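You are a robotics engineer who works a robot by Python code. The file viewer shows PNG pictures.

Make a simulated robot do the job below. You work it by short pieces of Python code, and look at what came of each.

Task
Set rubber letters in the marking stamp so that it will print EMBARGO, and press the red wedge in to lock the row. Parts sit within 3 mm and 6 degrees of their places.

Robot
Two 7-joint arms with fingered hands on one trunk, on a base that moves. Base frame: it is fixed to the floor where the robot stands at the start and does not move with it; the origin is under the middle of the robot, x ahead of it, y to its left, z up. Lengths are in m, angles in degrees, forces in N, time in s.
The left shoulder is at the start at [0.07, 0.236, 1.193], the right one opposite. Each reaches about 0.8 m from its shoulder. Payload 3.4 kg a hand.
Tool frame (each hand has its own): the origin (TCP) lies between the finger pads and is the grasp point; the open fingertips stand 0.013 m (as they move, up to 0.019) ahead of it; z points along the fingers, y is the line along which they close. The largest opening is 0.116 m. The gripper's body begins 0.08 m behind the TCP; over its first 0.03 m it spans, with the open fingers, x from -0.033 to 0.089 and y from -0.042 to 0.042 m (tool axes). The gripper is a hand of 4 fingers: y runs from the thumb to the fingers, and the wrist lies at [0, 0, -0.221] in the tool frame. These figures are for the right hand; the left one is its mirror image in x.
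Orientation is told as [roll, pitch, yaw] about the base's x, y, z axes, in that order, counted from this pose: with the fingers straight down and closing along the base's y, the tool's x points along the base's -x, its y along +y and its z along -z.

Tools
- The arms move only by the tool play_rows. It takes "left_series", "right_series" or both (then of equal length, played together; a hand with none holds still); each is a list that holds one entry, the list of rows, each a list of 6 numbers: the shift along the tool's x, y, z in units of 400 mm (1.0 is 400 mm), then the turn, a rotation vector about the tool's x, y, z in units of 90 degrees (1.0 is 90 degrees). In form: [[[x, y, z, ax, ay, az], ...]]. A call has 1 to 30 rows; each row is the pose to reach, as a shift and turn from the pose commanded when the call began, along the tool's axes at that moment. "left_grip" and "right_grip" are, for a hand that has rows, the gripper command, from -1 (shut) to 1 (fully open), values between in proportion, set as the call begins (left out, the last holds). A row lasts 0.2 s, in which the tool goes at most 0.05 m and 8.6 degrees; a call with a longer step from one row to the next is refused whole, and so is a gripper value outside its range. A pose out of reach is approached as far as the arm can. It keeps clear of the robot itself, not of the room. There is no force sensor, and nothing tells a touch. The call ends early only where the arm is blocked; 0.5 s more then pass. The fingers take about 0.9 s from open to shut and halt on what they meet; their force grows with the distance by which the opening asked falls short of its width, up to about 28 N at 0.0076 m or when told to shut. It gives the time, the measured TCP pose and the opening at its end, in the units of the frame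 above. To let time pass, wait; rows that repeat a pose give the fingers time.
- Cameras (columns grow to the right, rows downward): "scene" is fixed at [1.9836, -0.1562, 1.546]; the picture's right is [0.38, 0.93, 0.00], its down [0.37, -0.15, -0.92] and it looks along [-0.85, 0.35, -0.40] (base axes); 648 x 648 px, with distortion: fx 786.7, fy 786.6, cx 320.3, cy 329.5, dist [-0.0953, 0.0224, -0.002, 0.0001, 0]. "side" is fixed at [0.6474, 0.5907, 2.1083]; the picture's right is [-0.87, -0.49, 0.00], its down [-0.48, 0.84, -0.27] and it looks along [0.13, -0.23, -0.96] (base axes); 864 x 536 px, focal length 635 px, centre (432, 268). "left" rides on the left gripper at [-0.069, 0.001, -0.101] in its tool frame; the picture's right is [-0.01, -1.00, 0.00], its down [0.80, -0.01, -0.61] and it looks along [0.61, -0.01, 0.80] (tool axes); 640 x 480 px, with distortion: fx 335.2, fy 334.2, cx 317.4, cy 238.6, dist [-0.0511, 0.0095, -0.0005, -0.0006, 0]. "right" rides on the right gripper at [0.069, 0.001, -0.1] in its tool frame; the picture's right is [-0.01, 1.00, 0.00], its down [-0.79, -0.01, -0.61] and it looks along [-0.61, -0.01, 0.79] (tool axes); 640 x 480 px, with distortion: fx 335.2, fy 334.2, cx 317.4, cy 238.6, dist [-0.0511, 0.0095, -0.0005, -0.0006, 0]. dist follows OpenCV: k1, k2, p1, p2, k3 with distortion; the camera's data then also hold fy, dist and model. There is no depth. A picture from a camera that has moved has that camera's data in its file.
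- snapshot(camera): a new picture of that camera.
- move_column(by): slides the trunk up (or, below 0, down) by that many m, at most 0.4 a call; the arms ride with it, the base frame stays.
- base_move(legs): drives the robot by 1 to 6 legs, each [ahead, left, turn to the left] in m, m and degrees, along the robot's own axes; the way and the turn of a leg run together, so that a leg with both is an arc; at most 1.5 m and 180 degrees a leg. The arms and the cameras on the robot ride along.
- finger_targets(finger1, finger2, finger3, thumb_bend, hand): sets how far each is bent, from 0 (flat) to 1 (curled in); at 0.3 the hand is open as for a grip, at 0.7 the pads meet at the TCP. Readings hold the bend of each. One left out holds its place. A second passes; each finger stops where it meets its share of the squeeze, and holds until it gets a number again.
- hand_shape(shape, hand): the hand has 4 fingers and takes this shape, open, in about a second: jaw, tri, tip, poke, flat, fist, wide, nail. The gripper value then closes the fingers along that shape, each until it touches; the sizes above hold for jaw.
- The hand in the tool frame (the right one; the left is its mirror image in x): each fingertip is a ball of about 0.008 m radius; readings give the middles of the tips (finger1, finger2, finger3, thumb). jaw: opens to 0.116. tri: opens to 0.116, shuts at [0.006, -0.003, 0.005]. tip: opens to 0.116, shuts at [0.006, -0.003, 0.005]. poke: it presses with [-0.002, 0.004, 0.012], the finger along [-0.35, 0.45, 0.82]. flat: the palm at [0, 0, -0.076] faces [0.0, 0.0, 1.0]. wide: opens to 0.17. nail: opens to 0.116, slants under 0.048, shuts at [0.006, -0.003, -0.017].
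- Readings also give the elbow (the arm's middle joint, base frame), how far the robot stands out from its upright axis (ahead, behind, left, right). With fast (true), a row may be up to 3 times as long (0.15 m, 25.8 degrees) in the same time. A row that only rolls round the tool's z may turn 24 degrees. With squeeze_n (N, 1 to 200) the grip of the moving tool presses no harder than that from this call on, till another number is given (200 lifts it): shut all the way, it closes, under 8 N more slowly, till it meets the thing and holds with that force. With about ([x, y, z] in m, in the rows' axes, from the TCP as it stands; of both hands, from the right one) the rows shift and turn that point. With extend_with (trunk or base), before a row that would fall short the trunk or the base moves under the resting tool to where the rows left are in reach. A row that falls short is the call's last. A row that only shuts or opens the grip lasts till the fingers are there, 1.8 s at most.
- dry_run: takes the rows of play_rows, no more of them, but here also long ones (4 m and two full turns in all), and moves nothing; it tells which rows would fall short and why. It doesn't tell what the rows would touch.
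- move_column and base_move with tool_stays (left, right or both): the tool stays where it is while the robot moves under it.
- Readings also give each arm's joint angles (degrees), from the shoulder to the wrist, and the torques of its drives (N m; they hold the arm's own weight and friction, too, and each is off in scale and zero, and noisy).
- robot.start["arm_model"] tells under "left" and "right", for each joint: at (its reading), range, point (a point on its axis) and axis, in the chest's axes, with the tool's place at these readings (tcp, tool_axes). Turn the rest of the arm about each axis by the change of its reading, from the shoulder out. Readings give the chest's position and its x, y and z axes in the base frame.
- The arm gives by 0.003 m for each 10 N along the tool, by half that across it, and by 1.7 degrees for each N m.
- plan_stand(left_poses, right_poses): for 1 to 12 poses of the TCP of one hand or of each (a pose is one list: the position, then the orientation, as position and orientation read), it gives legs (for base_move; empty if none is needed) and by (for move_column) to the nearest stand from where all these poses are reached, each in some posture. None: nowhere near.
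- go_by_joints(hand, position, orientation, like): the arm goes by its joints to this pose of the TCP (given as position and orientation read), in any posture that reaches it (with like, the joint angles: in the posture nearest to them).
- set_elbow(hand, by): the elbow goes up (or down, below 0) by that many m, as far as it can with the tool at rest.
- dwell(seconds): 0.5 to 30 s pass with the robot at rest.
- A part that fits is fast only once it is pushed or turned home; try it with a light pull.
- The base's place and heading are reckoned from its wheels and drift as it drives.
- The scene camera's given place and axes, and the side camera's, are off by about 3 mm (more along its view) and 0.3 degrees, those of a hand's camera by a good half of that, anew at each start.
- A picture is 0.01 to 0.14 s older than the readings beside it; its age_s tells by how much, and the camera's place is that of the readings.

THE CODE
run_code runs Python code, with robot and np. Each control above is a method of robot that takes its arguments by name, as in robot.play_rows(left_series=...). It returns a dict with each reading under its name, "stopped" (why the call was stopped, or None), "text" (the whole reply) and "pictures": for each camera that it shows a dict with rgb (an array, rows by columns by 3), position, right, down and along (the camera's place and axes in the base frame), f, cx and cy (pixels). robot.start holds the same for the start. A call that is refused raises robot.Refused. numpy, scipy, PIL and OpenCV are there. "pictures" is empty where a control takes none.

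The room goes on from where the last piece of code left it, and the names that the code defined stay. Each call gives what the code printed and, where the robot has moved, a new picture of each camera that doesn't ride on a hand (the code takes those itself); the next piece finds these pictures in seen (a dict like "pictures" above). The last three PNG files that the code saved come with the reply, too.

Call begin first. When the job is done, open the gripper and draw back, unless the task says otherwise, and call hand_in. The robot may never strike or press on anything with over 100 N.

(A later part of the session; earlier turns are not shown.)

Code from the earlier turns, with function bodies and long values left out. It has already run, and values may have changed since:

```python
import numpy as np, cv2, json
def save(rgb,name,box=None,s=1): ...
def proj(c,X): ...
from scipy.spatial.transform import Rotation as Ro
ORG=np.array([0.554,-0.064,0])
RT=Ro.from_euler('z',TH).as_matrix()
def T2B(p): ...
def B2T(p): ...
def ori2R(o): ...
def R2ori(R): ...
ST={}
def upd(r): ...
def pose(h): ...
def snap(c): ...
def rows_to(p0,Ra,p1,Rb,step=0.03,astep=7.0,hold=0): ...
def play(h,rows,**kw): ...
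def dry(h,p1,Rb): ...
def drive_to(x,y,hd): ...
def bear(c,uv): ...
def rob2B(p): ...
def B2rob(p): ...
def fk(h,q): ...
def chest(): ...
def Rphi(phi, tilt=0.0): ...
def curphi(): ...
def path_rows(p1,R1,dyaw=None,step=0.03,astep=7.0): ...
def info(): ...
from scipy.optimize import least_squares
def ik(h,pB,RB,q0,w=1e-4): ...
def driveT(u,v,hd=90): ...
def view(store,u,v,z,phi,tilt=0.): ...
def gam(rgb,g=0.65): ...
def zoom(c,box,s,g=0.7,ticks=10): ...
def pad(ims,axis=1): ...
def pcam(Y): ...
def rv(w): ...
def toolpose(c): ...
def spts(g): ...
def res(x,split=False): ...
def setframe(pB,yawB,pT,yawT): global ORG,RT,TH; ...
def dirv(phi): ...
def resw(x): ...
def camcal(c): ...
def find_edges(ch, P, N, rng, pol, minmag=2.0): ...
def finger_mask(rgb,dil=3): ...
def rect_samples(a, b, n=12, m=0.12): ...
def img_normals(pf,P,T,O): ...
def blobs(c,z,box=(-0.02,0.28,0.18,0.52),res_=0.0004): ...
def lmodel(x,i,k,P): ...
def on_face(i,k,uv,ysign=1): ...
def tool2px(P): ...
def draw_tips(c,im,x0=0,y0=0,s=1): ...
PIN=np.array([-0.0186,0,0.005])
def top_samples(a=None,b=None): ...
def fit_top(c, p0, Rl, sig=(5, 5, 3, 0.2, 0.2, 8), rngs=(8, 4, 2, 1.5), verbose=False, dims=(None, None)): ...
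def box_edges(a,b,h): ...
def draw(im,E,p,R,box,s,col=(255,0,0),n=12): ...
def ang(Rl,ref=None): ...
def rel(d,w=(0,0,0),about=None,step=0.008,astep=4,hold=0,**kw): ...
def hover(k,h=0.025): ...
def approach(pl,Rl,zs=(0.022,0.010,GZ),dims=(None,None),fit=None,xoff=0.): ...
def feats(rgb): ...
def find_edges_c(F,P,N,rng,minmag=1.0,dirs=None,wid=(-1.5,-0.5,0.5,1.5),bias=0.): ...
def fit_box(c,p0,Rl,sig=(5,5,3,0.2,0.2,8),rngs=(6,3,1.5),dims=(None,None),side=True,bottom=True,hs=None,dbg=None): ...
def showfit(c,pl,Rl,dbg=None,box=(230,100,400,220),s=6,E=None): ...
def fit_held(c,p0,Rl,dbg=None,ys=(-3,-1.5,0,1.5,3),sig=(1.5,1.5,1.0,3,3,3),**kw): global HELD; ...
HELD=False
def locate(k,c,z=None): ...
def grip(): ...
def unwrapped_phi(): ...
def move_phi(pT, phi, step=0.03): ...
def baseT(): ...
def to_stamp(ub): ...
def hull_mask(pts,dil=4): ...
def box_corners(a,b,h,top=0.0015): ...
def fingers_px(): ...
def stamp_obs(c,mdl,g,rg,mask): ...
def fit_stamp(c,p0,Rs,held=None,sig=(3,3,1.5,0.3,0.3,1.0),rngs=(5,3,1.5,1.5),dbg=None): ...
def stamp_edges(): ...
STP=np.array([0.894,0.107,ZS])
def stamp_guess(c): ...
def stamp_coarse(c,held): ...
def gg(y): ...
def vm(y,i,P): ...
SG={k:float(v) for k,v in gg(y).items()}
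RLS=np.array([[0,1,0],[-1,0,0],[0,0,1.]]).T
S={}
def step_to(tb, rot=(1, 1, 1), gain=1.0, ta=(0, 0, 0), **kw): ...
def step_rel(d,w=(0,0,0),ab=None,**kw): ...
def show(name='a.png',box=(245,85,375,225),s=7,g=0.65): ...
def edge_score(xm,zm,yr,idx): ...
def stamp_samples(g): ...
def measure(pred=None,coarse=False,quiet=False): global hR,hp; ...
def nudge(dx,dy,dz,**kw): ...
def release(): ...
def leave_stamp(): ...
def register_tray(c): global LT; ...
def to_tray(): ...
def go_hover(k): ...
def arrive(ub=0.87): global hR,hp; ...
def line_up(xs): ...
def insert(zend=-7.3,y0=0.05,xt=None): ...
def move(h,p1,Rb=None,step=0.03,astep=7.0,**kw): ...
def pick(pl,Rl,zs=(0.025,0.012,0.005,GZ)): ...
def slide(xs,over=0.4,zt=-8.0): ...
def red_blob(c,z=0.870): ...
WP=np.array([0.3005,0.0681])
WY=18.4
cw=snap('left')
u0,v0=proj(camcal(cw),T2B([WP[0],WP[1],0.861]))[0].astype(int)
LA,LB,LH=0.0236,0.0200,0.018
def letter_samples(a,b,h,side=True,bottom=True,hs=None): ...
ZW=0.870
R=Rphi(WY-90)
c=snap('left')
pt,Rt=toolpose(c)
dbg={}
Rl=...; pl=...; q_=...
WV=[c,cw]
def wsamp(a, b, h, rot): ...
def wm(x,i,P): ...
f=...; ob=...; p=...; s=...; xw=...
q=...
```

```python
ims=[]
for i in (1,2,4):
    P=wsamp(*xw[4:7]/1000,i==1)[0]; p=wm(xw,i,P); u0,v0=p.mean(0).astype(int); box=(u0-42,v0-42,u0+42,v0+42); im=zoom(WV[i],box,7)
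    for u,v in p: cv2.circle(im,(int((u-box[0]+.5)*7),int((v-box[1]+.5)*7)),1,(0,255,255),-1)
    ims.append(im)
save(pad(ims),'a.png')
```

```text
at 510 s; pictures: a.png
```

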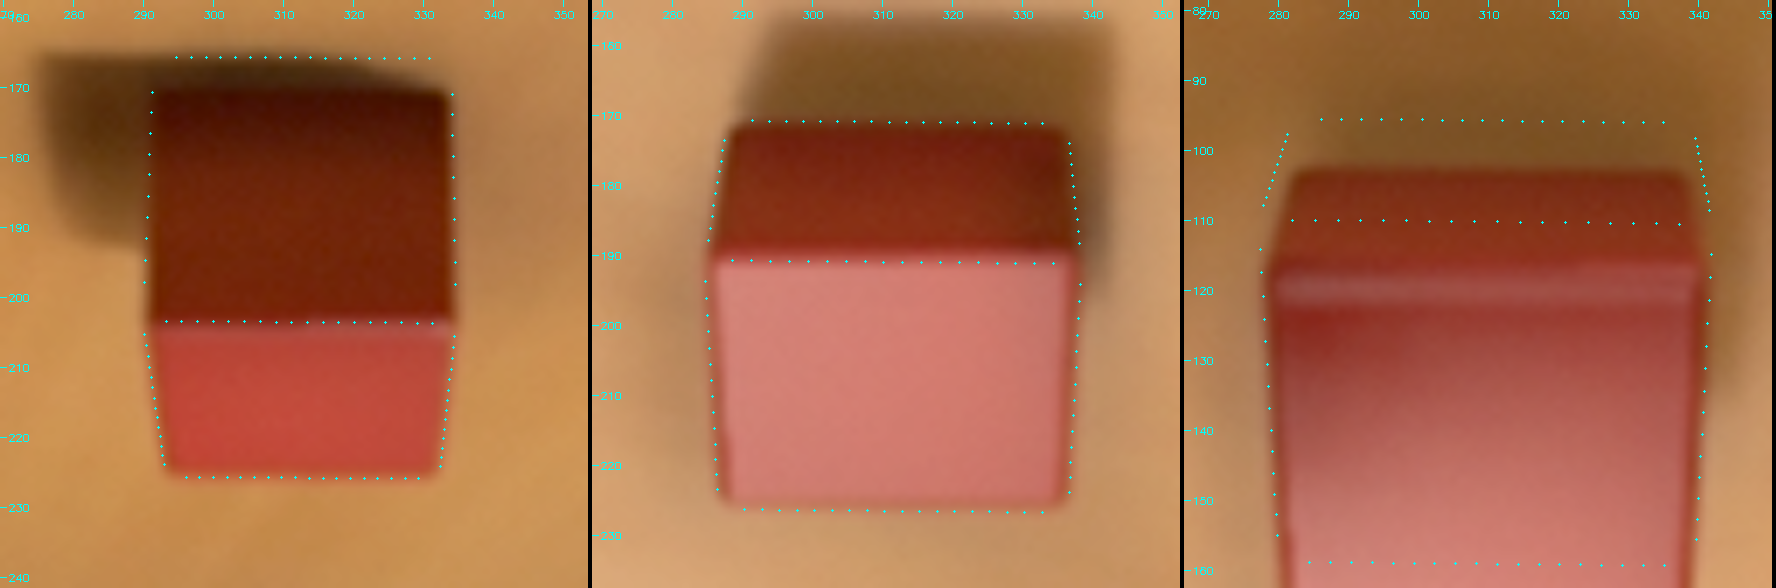

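```python
WV[4]=snap('left'); WV[4]['F']=feats(WV[4]['rgb'])
xw=np.r_[299.9,68.6,870,WY+180,24.1,20.0,18.2,np.zeros(30)]
# coarse per-view shift
for i,v in enumerate(WV):
    best=None; P,T,O,D,G=wsamp(*xw[4:7]/1000,i==1); Rt=toolpose(v)[1]
    for dx in np.arange(-4,4.1,0.5):
        for dy in np.arange(-3,3.1,0.5):
            x_=xw.copy(); x_[7+6*i:10+6*i]=Rt@[dx,dy,0]; p,n=img_normals(lambda Q:wm(x_,i,Q),P,T,O); t,ok,mag=find_edges_c(v['F'],p,n,1.5,2.5,D)
            sc_=(ok&(np.abs(t)<1)).sum()
            if best is None or sc_>best[0]: best=(sc_,x_,dx,dy)
    xw=best[1]; print(i,best[0],best[2:])
for rg in (2,1.5,1.5):
    ob=[]
    for i,v in enumerate(WV):
        P,T,O,D,G=wsamp(*xw[4:7]/1000,i==1); p,n=img_normals(lambda Q:wm(xw,i,Q),P,T,O); t,ok,mag=find_edges_c(v['F'],p,n,rg,1.5,D)
        if i==3: ok&=G<4
        ob.append((ok,p+t[:,None]*n,n,G))
    s=least_squares(f,xw); xw=s.x
print(xw[:7]); print(xw[7:].reshape(-1,6))
for i,(ok,q,n,G) in enumerate(ob):
    r=((wm(xw,i,wsamp(*xw[4:7]/1000,i==1)[0])-q)*n).sum(1); print([float(np.round(-np.median(r[ok&(G==g)]),2)) if (ok&(G==g)).any() else None for g in range(7)])
```

```text
0 100 (np.float64(0.0), np.float64(0.0))
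1 94 (np.float64(-1.0), np.float64(1.5))
2 84 (np.float64(0.0), np.float64(0.5))
3 89 (np.float64(-0.5), np.float64(-1.0))
4 90 (np.float64(-1.5), np.float64(0.0))
[300.0207  69.0475 871.0137 198.6942  23.815   20.1332  19.0458]
[[-0.0828  0.9665 -0.7255 -0.0264 -0.0096  0.0078]
 [-0.1401 -1.4263  0.7432 -0.0266  0.1509  0.0564]
 [-0.0129  1.4662 -0.5589  0.0987  0.0842 -0.0227]
 [-0.5482 -0.3283  0.4704 -0.0165  0.0227 -0.0397]
 [ 0.7852 -0.6776  0.0718  0.1542  0.1722 -0.0374]]
[0.26, 0.17, 0.21, 0.1, -0.52, -0.37, 0.04]
[0.1, 0.03, 0.16, 0.02, -0.06, 0.09, -0.21]
[0.36, 0.13, -0.38, -0.07, -0.35, -0.23, 0.09]
[0.1, 0.08, -0.02, -0.06, None, None, None]
[0.17, 0.1, -0.53, 0.01, -0.27, -0.21, 0.22]
at 510 s; pictures: none, as the robot has not moved
```

```python
LA,LB,LH=0.0239,0.0201,0.019; ZW=0.871
c=snap('left'); pt,Rt=toolpose(c); d=xw[7+24:13+24]; pt=pt+d[:3]/1000
pl,Rl,q_=fit_box(c,Rt.T@(T2B(xw[:3]/1000)-pt),Rt.T@RT@rv([0,0,xw[3]]),sig=(2,2,1,0.2,0.2,2),rngs=(4,2,1.5)); print(pl*1000,ang(Rl),q_)
GZ=0.0012
hp,hR=pick(pl,Rl,(0.012,0.005,GZ))
```

```text
[-19.1572   0.9198  24.5139] [-0.17   -1.1446 -0.0959] {'n': 98, 'of': 102, 'med': 0.18, 'inl': 95, 'grp': [0.15, 0.06, -0.28, 0.05, -0.25, -0.29, 0.18]}
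z 0.012 -> [-18.8604   0.43    12.1142] [-0.1809 -1.259   0.0259] {'n': 96, 'of': 102, 'med': 0.2, 'inl': 90, 'grp': [-0.05, -0.05, 0.32, 0.17, -0.31, -0.35, 0.21]} TCP [0.2954 0.0855 0.8808]
z 0.005 -> [-18.1205  -0.3479   4.5437] [-0.2119 -1.1458  0.1357] {'n': 98, 'of': 102, 'med': 0.14, 'inl': 91, 'grp': [0.03, 0.02, 0.33, 0.12, -0.39, -0.26, 0.08]} TCP [0.2947 0.0839 0.8741]
z 0.0012 -> [-18.1659  -0.2813   1.6964] [-0.2382 -1.477   0.1533] {'n': 93, 'of': 102, 'med': 0.14, 'inl': 89, 'grp': [0.14, 0.02, -0.54, 0.0, -0.37, -0.12, 0.18]} TCP [0.2952 0.086  0.8707]
grip 0.0212 [0.61, 0.0, 0.0, 0.66] [-0.0187, 0.0204, 0.0057] [-0.0193, -0.0162, 0.0058]
held [-17.906    1.155    0.9272] [-0.5622 -0.9813  0.1632] {'n': 93, 'of': 98, 'med': 0.13, 'inl': 90, 'grp': [0.03, 0.02, 0.14, 0.1, -0.25, -0.34, 0.12]}
at 515 s; pictures: scene, side, a.png
```

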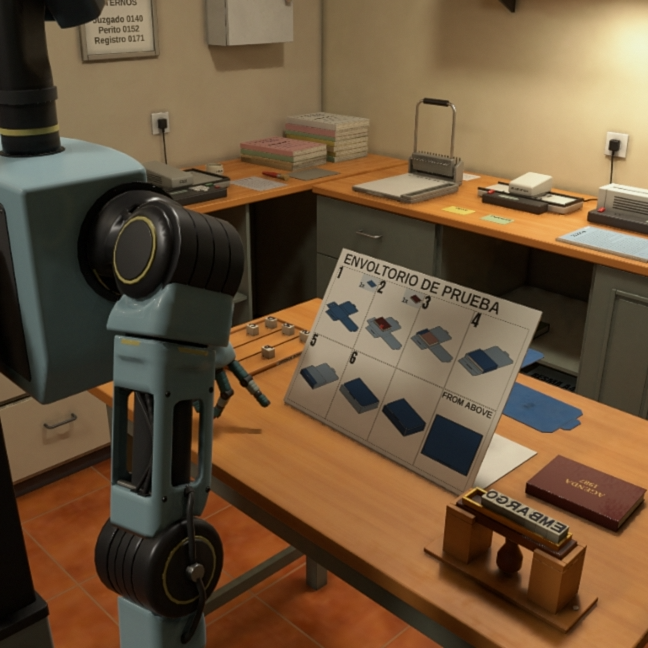

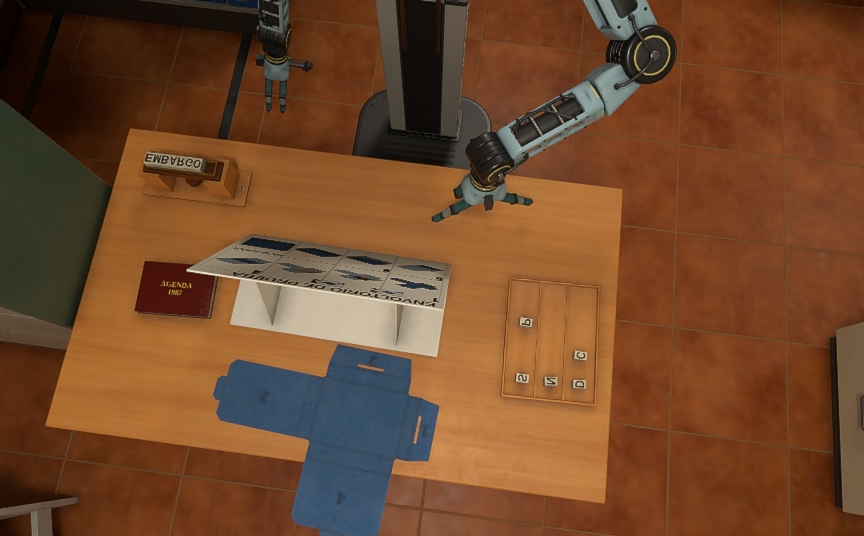

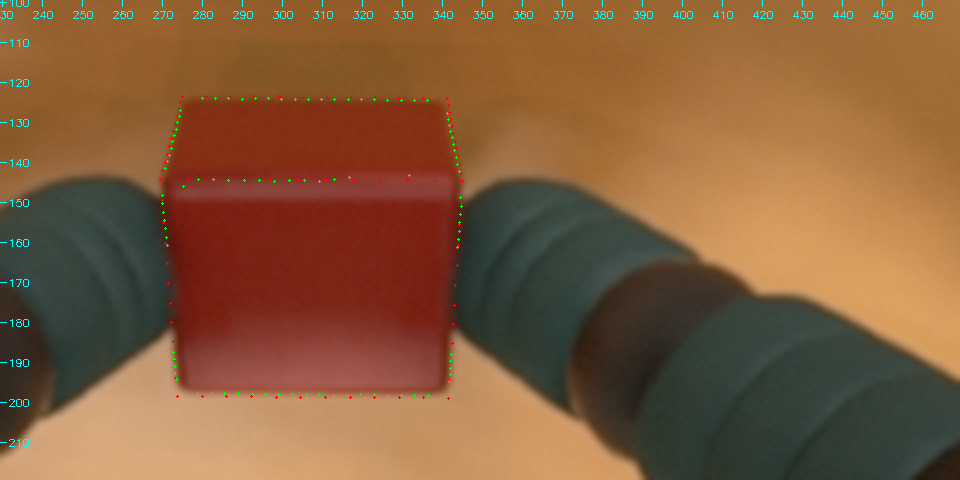

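```python
rel([0,0,-0.06],step=0.015)
b=baseT(); move_phi([b[0]-0.06,b[1]+0.40,1.04],-180)
driveT(0.81,-0.30)
move('left',T2B([0.86,0.107,1.015]),Rphi(-180))
c=snap('left'); hp,hR,q_=fit_held(c,hp,hR,ys=(0,-1,1))
measure(coarse=True); measure()
p,R=toolpose(S['c']); setframe(p+R@S['ps'],Ro.from_matrix(R@S['Rs']).as_euler('xyz',degrees=True)[2],STP,0)
show('b.png',box=(240,30,390,330),s=4)
```

```text
base [1.4282, -0.0622, 107.4] 522.5
bottom [-53.39  -5.39  43.92] ang [-0.93  1.07 -0.15] | hand [-18.48   1.04   0.27] [-0.9  -0.28 -0.19] inl 86/98 | stamp inl 117/127 g[0.78, 0.65, 0.13, 0.13, None, None] z 1.0143
bottom [-53.37  -5.4   43.82] ang [-0.96  1.1  -0.13] | hand [-18.48   1.04   0.27] [-0.93 -0.31 -0.21] inl 84/98 | stamp inl 118/126 g[0.87, 0.58, 0.13, 0.12, None, None] z 1.0143
frame [ 0.5599 -0.0132  0.    ] 17.21679407424344
at 524 s; pictures: scene, side, b.png
```

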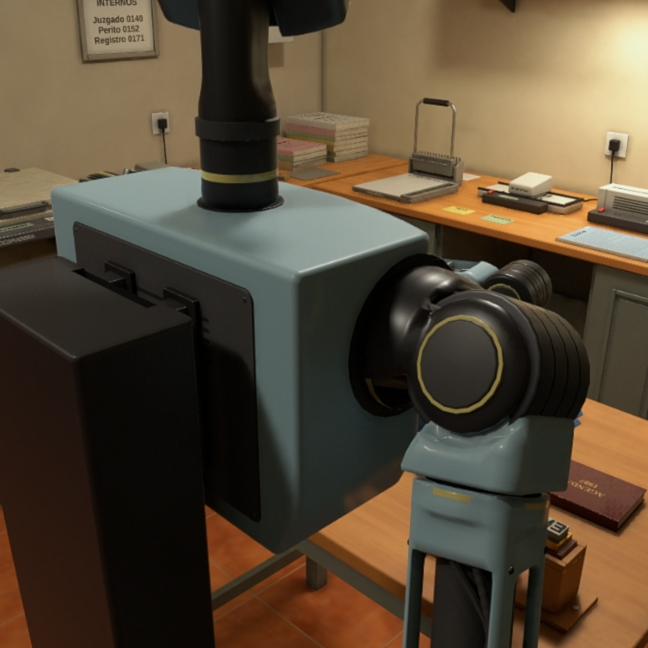

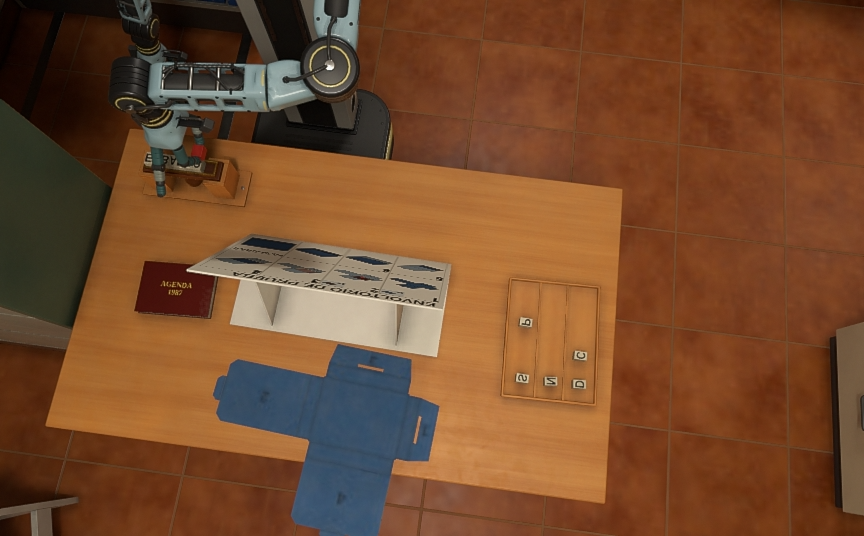

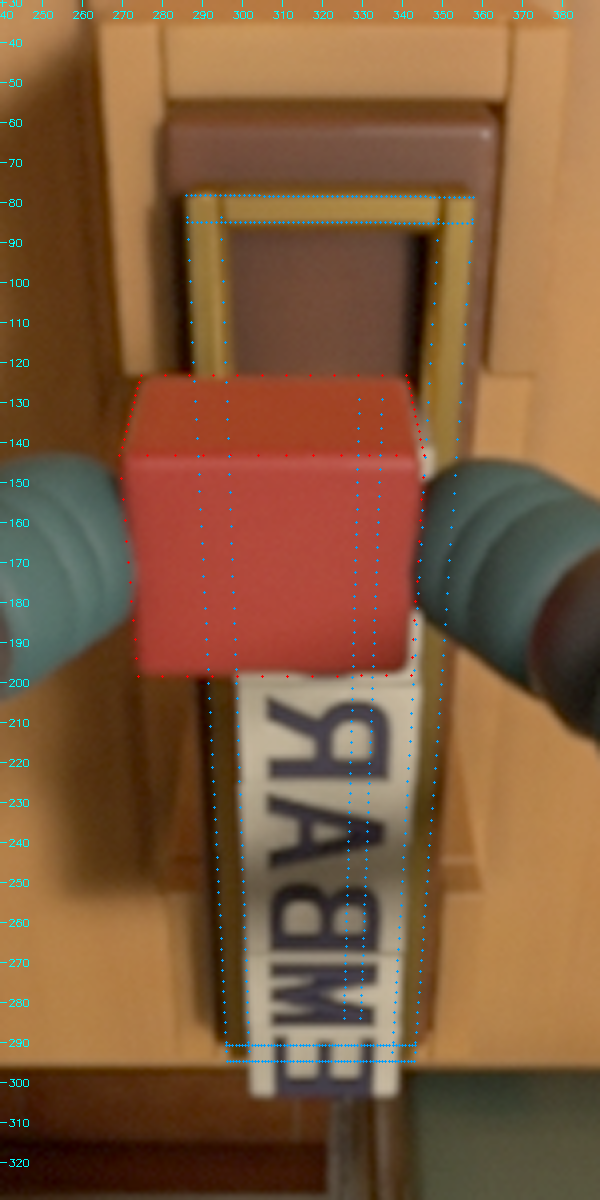

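```python
def measure(pred=None,coarse=False,quiet=False):
    global hp,hR
    c=snap('left'); d1={};d2={}; ps,Rs=S['ps'],S['Rs']
    p,R=toolpose(c); yaw=Ro.from_matrix(R@Rs).as_euler('xyz',degrees=True)[2]; Rn=R.T@rv([0,0,yaw])@rv([0,-0.15,0])
    q0=Rs.T@(hp-ps); ps=hp-Rn@q0; Rs=Rn
    zb=q0[2]-LH; low=zb<0.002
    hp,hR,q1=fit_held(c,hp,hR,d1,ys=(0,),sig=(1,1,0.6,1.5,0.7 if low else 1.5,1.5),bottom=not low,hs=min(LH,LH+zb-0.002))
    ps,Rs,q2=fit_stamp(c,ps,Rs,(hp,hR),sig=(2,2,1.5,0.12,0.12,1.0),rngs=(4,2.5,1.5,1.2),dbg=d2)
    S.update(ps=ps,Rs=Rs,c=c,d1=d1,d2=d2)
    bot=Rs.T@(hp+hR@[0,0,-LH]-ps); a=Ro.from_matrix(Rs.T@hR@RLS.T).as_rotvec(degrees=True); S.update(bot=bot,a=a)
    if not quiet: print('bottom %s ang %s | hand %s %s inl %d/%d | stamp inl %d/%d g%s z %.4f'%(np.round(bot*1000,2),np.round(a,2),np.round(hp*1000,2),np.round(ang(hR),2),q1['inl'],q1['of'],q2['inl'],q2['n'],[q2['grp'][k] for k in (2,3,6,7,8,9)],ST['left_position'][2]))
    return bot,a
step_to([-0.058,0,0.024],rot=(0.5,0,1),step=0.008); measure()
step_to([-0.058,0,0.015],rot=(0.5,0,1),step=0.004); measure()
step_to([-0.0575,0,0.008],rot=(0.5,0,1),step=0.003); measure()
step_to([-0.0565,0,0.004],rot=(0.5,0,1),step=0.002); measure()
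show(box=(240,85,380,240),s=7)
```

```text
bottom [-58.9   -0.79  26.34] ang [-0.24  0.52  0.21] | hand [-18.77   1.03  -0.36] [-0.52 -0.2  -0.3 ] inl 90/98 | stamp inl 67/76 g[0.65, 0.18, None, 0.07, None, None] z 0.9955
bottom [-56.86   0.08  15.33] ang [0.65 0.9  0.01] | hand [-18.67   1.02  -0.25] [-0.09 -0.36 -0.55] inl 86/98 | stamp inl 86/87 g[0.3, 0.22, -0.03, -0.18, None, None] z 0.9851
bottom [-56.87   0.71   8.09] ang [0.33 0.74 0.09] | hand [-18.68   1.    -0.14] [-0.31 -0.11 -0.38] inl 77/98 | stamp inl 89/91 g[0.31, 0.21, -0.18, -0.48, None, None] z 0.9767
bottom [-57.59   0.39   3.56] ang [-0.1   0.47  0.12] | hand [-18.68   1.02  -0.11] [-0.31 -0.19 -0.31] inl 72/98 | stamp inl 83/84 g[0.23, 0.17, 0.05, None, None, None] z 0.9726
at 529 s; pictures: scene, side, a.png
```

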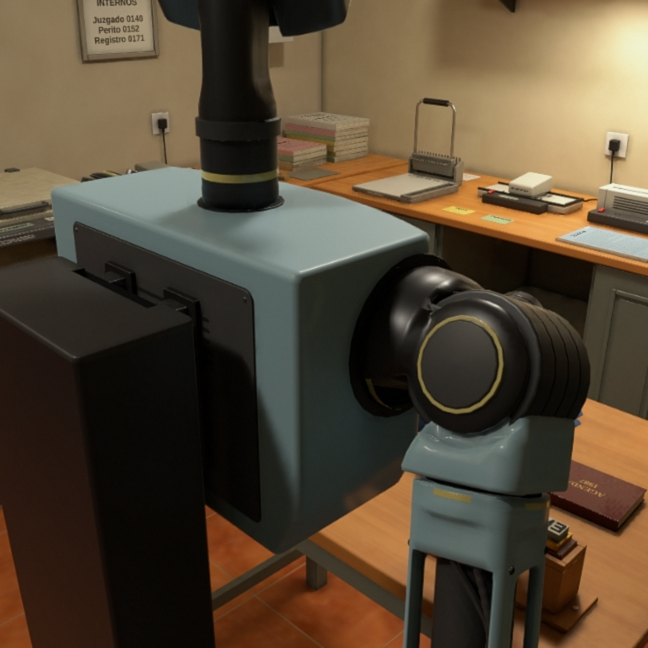

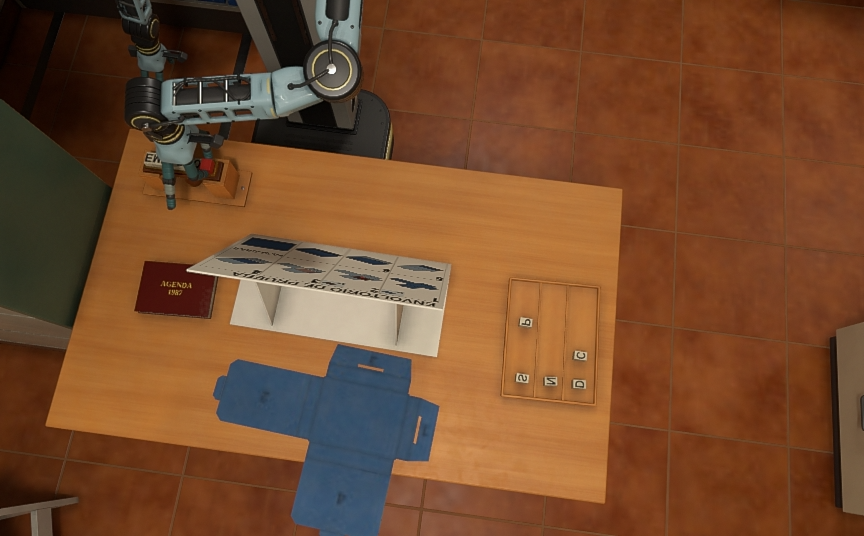

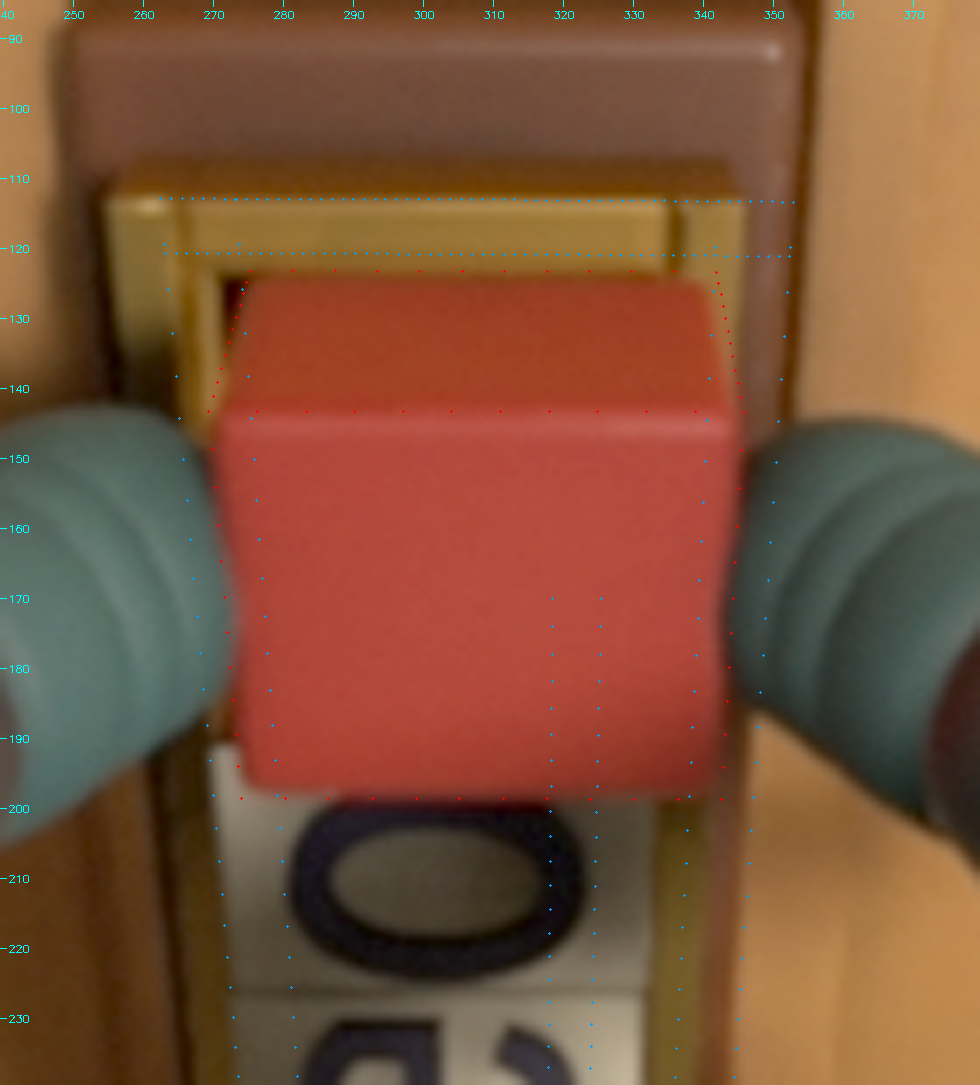

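```python
c=S['c']; res_=[]
for dy in (-0.001,0,0.001,0.002,0.003,0.004):
    p2,R2,q_=fit_stamp(c,S['ps']+[0,dy,0],S['Rs'],(hp,hR),sig=(2,1,1.5,0.12,0.12,0.5),rngs=(2,1.5,1.2)); print(dy,p2*1000,q_); res_.append((q_['inl'],p2,R2))
_,S['ps'],S['Rs']=max(res_,key=lambda r:r[0])
bot=S['Rs'].T@(hp+hR@[0,0,-LH]-S['ps']); print(bot*1000)
show(box=(240,85,380,350),s=4)
```

```text
-0.001 [38.991   1.3565 22.4064] {'n': 85, 'med': 0.14, 'inl': 81, 'grp': [0.01, -0.19, 0.17, 0.14, None, None, 0.05, None, None, None]}
0 [38.9923  1.3579 22.4093] {'n': 85, 'med': 0.14, 'inl': 81, 'grp': [0.01, -0.19, 0.16, 0.14, None, None, 0.05, None, None, None]}
0.001 [38.9938  1.3593 22.4127] {'n': 85, 'med': 0.14, 'inl': 81, 'grp': [0.01, -0.18, 0.16, 0.14, None, None, 0.05, None, None, None]}
0.002 [38.6572  3.9751 21.6192] {'n': 128, 'med': 0.1, 'inl': 127, 'grp': [0.03, 0.06, 0.26, 0.08, None, None, -0.01, None, None, None]}
0.003 [38.6587  3.9759 21.6225] {'n': 128, 'med': 0.1, 'inl': 127, 'grp': [0.03, 0.06, 0.26, 0.08, None, None, -0.01, None, None, None]}
0.004 [38.6602  3.9769 21.6258] {'n': 128, 'med': 0.1, 'inl': 127, 'grp': [0.04, 0.06, 0.26, 0.08, None, None, -0.01, None, None, None]}
[-57.377    3.0923   2.8443]
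at 529 s; pictures: a.png
```

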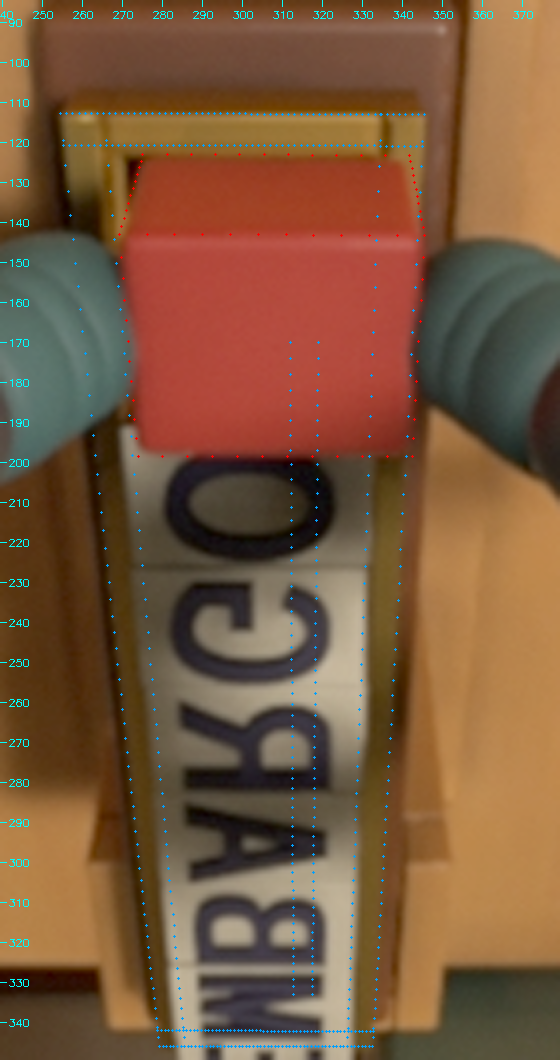

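```python
def measure(pred=None,coarse=False,quiet=False):
    global hp,hR
    c=snap('left'); d1={}; ps,Rs=S['ps'],S['Rs']
    p,R=toolpose(c); yaw=Ro.from_matrix(R@Rs).as_euler('xyz',degrees=True)[2]; Rn=R.T@rv([0,0,yaw])@rv([0,-0.15,0])
    q0=Rs.T@(hp-ps); ps=hp-Rn@q0; Rs=Rn
    zb=q0[2]-LH; low=zb<0.002
    hp,hR,q1=fit_held(c,hp,hR,d1,ys=(0,),sig=(1,1,0.4,1.5,0.7 if low else 1.5,1.5),bottom=not low,hs=min(LH,LH+zb-0.002))
    rr=[fit_stamp(c,ps+[dx,dy,0],Rs,(hp,hR),sig=(2,1.5,1.5,0.12,0.12,0.6),rngs=(3,2,1.2)) for dy in (-0.003,-0.0015,0,0.0015,0.003) for dx in (-0.001,0.001)]
    ps,Rs,q2=max(rr,key=lambda r:r[2]['inl'])
    S.update(ps=ps,Rs=Rs,c=c)
    bot=Rs.T@(hp+hR@[0,0,-LH]-ps); a=Ro.from_matrix(Rs.T@hR@RLS.T).as_rotvec(degrees=True); S.update(bot=bot,a=a)
    if not quiet: print('bottom %s ang %s | hand %s %s inl %d/%d | stamp inl %d/%d g%s z %.4f'%(np.round(bot*1000,2),np.round(a,2),np.round(hp*1000,2),np.round(ang(hR),2),q1['inl'],q1['of'],q2['inl'],q2['n'],[q2['grp'][k] for k in (2,3,6,7,8,9)],ST['left_position'][2]))
    return bot,a
measure()
nudge(0,-2.6,0.6,hold=1)
step_to([-0.0562,0,0.003],rot=(0,0,1),hold=1); measure()
show(box=(240,85,380,240),s=7)
```

```text
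bottom [-57.34   3.1    2.7 ] ang [-0.09  0.27 -0.02] | hand [-18.66   1.03  -0.09] [-0.25 -0.24 -0.22] inl 72/98 | stamp inl 127/127 g[0.31, 0.17, -0.0, None, None, None] z 0.9726
bottom [-57.77   0.57   3.23] ang [-1.94  1.05 -0.33] | hand [-18.78   1.04  -0.25] [-2.03 -1.08  0.16] inl 74/98 | stamp inl 130/130 g[0.23, 0.1, -0.01, None, None, None] z 0.9736
bottom [-55.76  -0.35   2.91] ang [-0.64 -0.09 -0.23] | hand [-18.69   1.07  -0.18] [-0.78  0.04  0.04] inl 88/98 | stamp inl 137/139 g[0.2, 0.07, -0.13, -0.63, None, None] z 0.9728
at 530 s; pictures: scene, side, a.png
```

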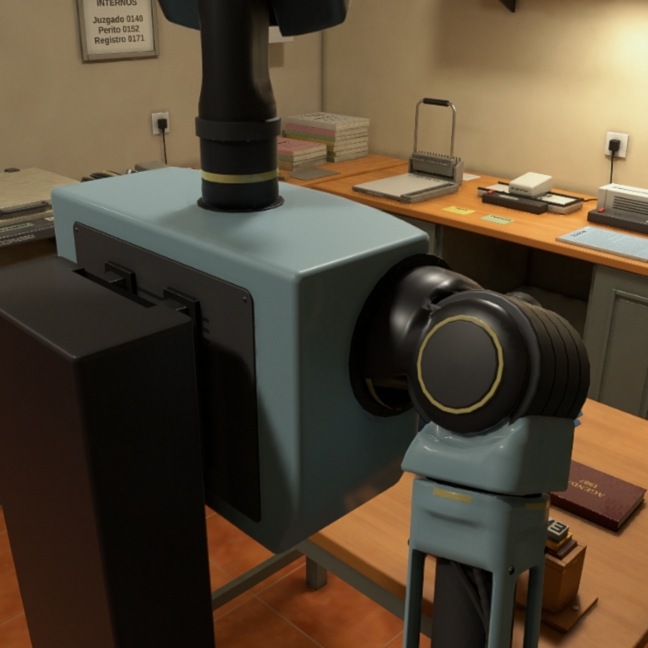

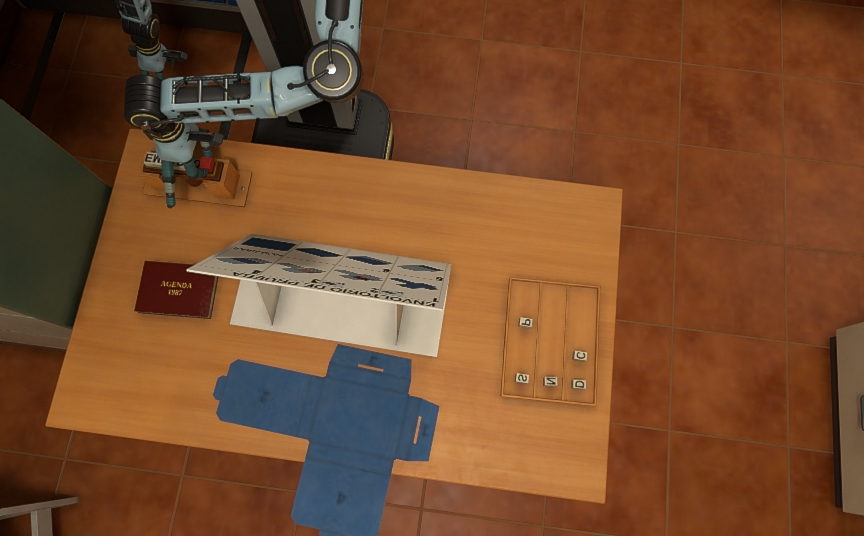

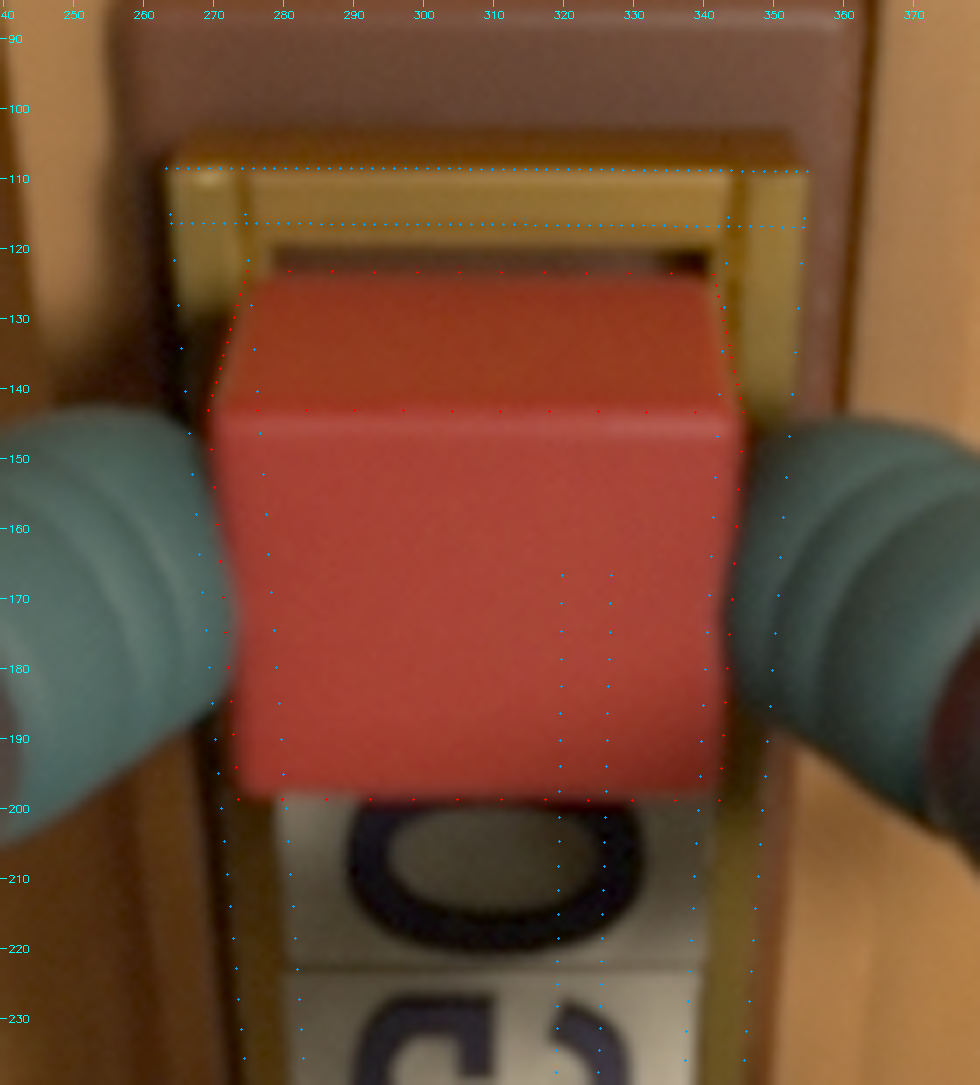

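```python
nudge(0.3,0.2,-1.2,hold=1)
ok=insert(zend=-2.0,xt=-0.0552); print(ok)
show(box=(240,85,380,300),s=5)
```

```text
bottom [-55.37  -0.7    2.27] ang [-1.   -0.66 -0.14] | hand [-18.56   1.06  -0.01] [-1.1   0.62 -0.05] inl 78/80 | stamp inl 137/139 g[0.26, 0.11, -0.33, -0.54, None, None] z 0.9718
bottom [-55.34  -0.68   1.89] ang [-1.02 -1.49 -0.22] | hand [-18.66   1.06  -0.12] [-1.1   1.47  0.04] inl 74/80 | stamp inl 141/141 g[0.33, 0.15, -0.25, -0.45, None, None] z 0.9721
bottom [-55.09  -0.03   0.98] ang [-0.64 -0.9  -0.09] | hand [-18.55   1.08   0.01] [-0.75  0.85 -0.11] inl 78/80 | stamp inl 132/142 g[0.31, 0.18, -0.37, -0.76, None, None] z 0.9704
bottom [-54.22   0.15  -0.19] ang [-0.59 -0.97 -0.05] | hand [-18.51   1.07   0.1 ] [-0.77  0.89 -0.17] inl 73/80 | stamp inl 142/142 g[0.23, 0.11, -0.25, -0.47, None, None] z 0.9705
bottom [-54.66   0.48  -1.49] ang [-0.45 -1.63 -0.08] | hand [-18.56   1.09   0.14] [-0.59  1.58 -0.11] inl 73/80 | stamp inl 143/146 g[0.23, 0.13, -0.22, -0.32, None, None] z 0.9690
bottom [-53.98   0.11  -2.52] ang [-0.52 -0.23 -0.08] | hand [-18.5    1.08   0.23] [-0.68  0.6  -0.13] inl 76/80 | stamp inl 135/137 g[-0.41, 0.05, -0.8, -0.39, None, None] z 0.9683
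True
at 534 s; pictures: scene, side, a.png
```

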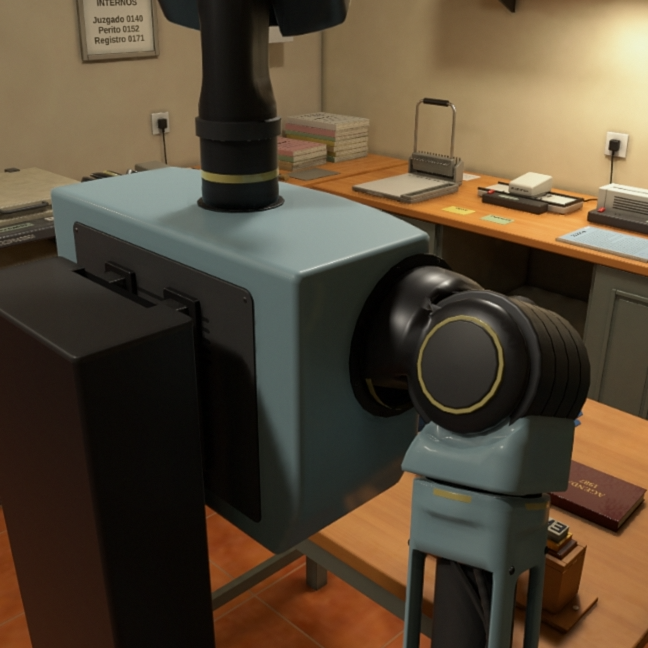

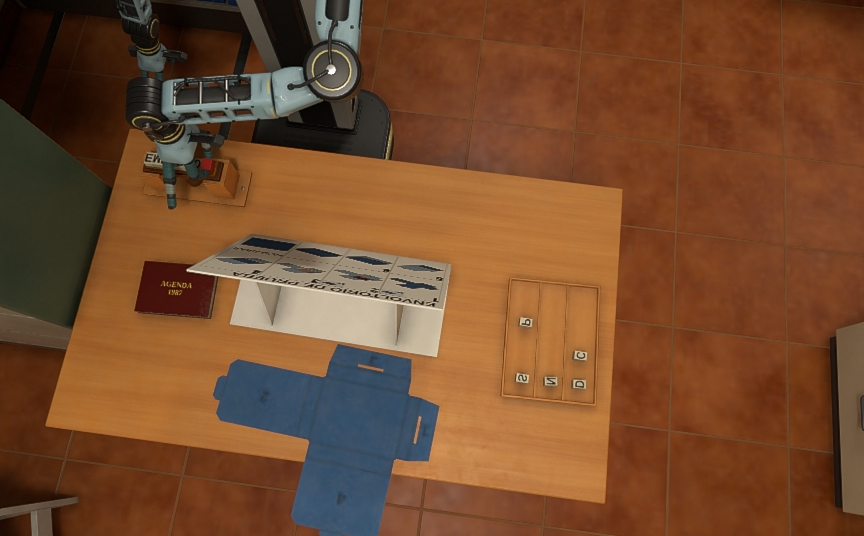

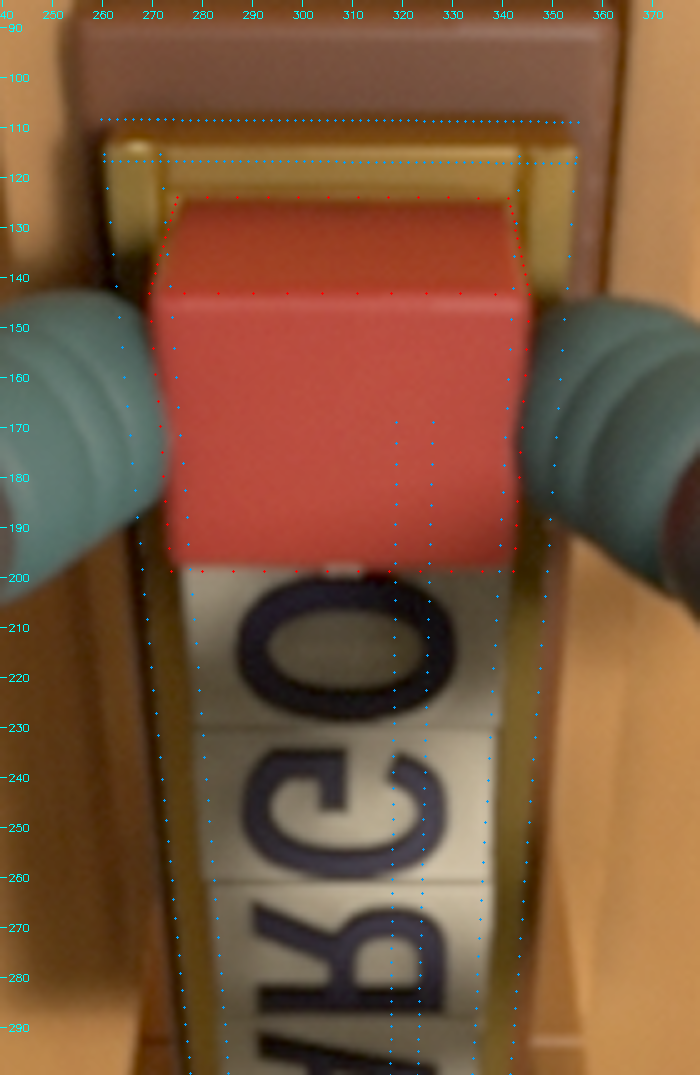

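```python
def stamp_score(c,ps,Rs):
    mask=fingers_px()|hull_mask(tool2px(box_corners(LA,LB,LH)@hR.T+hp),4); P=stamp_samples(SG)[0]
    mdl=lambda Q:tool2px(Q@Rs.T+ps); ok,q,n,mag,G=stamp_obs(c,mdl,SG,1.2,mask); r=((mdl(P)-q)*n).sum(1)
    return float((np.minimum(mag,20)*ok*(np.abs(r)<0.8)).sum())
def measure(pred=None,coarse=False,quiet=False):
    global hp,hR
    c=snap('left'); d1={}; ps,Rs=S['ps'],S['Rs']
    p,R=toolpose(c); yaw=Ro.from_matrix(R@Rs).as_euler('xyz',degrees=True)[2]; Rn=R.T@rv([0,0,yaw])@rv([0,-0.15,0])
    q0=Rs.T@(hp-ps); ps=hp-Rn@q0; Rs=Rn
    zb=q0[2]-LH; low=zb<0.002
    hp,hR,q1=fit_held(c,hp,rv([0,-ang(hR)[1]*0.5,0])@hR,d1,ys=(0,),sig=(1,1,0.6,1.0,0.3,1.5),bottom=not low,hs=max(0.006,min(LH,LH+zb-0.002)))
    rr=[fit_stamp(c,ps+[dx,dy,0],Rs,(hp,hR),sig=(2,1.5,1.5,0.12,0.12,0.6),rngs=(2.5,1.8,1.2)) for dy in (-0.0015,0,0.0015) for dx in (-0.002,-0.001,0,0.001,0.002)]
    ps,Rs,q2=max(rr,key=lambda r:stamp_score(c,r[0],r[1]))
    S.update(ps=ps,Rs=Rs,c=c)
    bot=Rs.T@(hp+hR@[0,0,-LH]-ps); a=Ro.from_matrix(Rs.T@hR@RLS.T).as_rotvec(degrees=True); S.update(bot=bot,a=a)
    if not quiet: print('bottom %s ang %s | hand %s %s inl %d/%d | stamp inl %d/%d g%s z %.4f'%(np.round(bot*1000,2),np.round(a,2),np.round(hp*1000,2),np.round(ang(hR),2),q1['inl'],q1['of'],q2['inl'],q2['n'],[q2['grp'][k] for k in (2,3,6,7,8,9)],ST['left_position'][2]))
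    return bot,a
measure(); measure()
print(ST['left_joint torques'])
show(box=(240,85,380,240),s=6)
```

```text
bottom [-55.81   0.09  -2.43] ang [-0.56 -0.54 -0.1 ] | hand [-18.5    1.09   0.23] [-0.75  0.45 -0.09] inl 73/80 | stamp inl 132/132 g[0.3, 0.15, -0.03, None, None, None] z 0.9683
bottom [-55.87   0.08  -2.32] ang [-0.58 -0.46 -0.1 ] | hand [-18.53   1.08   0.16] [-0.78  0.38 -0.08] inl 75/80 | stamp inl 130/130 g[0.36, 0.14, -0.05, None, None, None] z 0.9683
[9.03, -1.8, 5.71, 2.13, -0.2, 0.01, 0.06]
at 534 s; pictures: a.png
```

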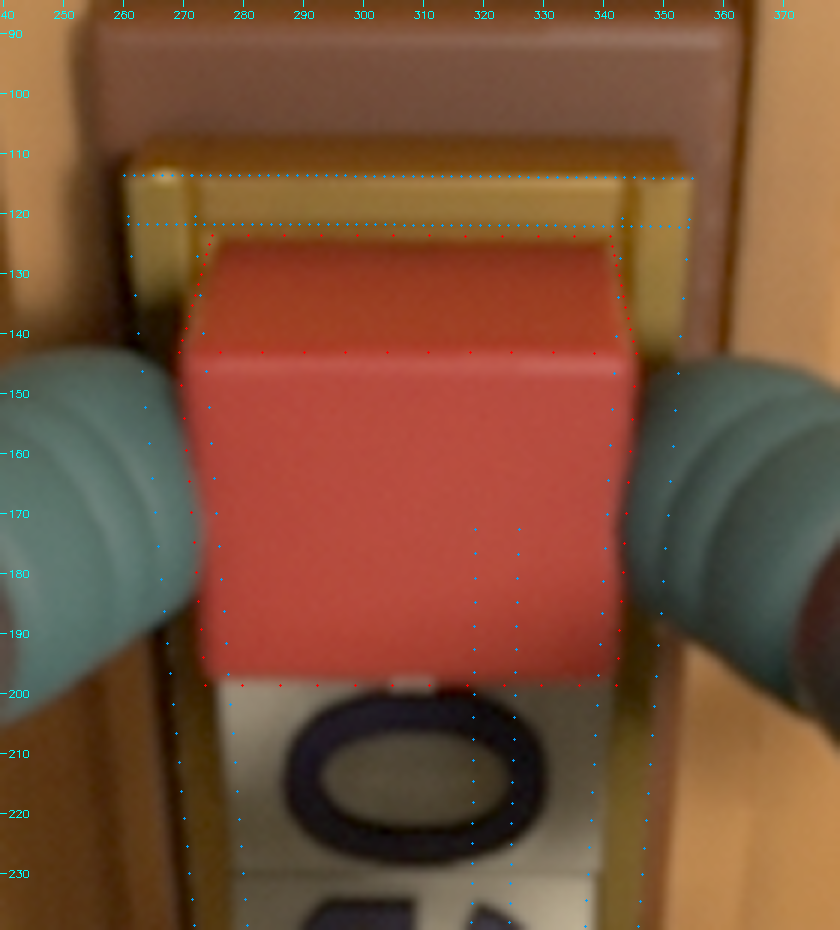

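```python
nudge(0.6,0,-0.8,hold=1); print(ST['left_joint torques'])
ok=insert(zend=-4.8,xt=-0.0552); print(ok,ST['left_joint torques'])
show(box=(240,85,380,240),s=6)
```

```text
bottom [-54.73  -0.02  -3.74] ang [ 0.18 -0.78  0.05] | hand [-18.58   1.07   0.13] [-0.04  0.7  -0.27] inl 70/80 | stamp inl 127/128 g[0.42, 0.14, -0.04, None, None, None] z 0.9659
[9.15, -2.01, 5.68, 1.9, -0.17, 0.03, 0.02]
bottom [-54.59   0.43  -4.52] ang [-0.53 -1.14 -0.12] | hand [-18.47   1.08   0.48] [-0.68  1.09 -0.08] inl 71/80 | stamp inl 131/132 g[0.36, 0.13, 0.01, None, None, None] z 0.9659
bottom [-55.31   0.18  -5.73] ang [ 0.14 -1.61  0.38] | hand [-18.6    1.03   0.07] [-0.06  1.52 -0.6 ] inl 76/80 | stamp inl 133/133 g[0.23, 0.09, -0.03, None, None, None] z 0.9645
True [8.78, -1.69, 5.69, 2.08, -0.23, -0.04, 0.04]
at 536 s; pictures: scene, side, a.png
```

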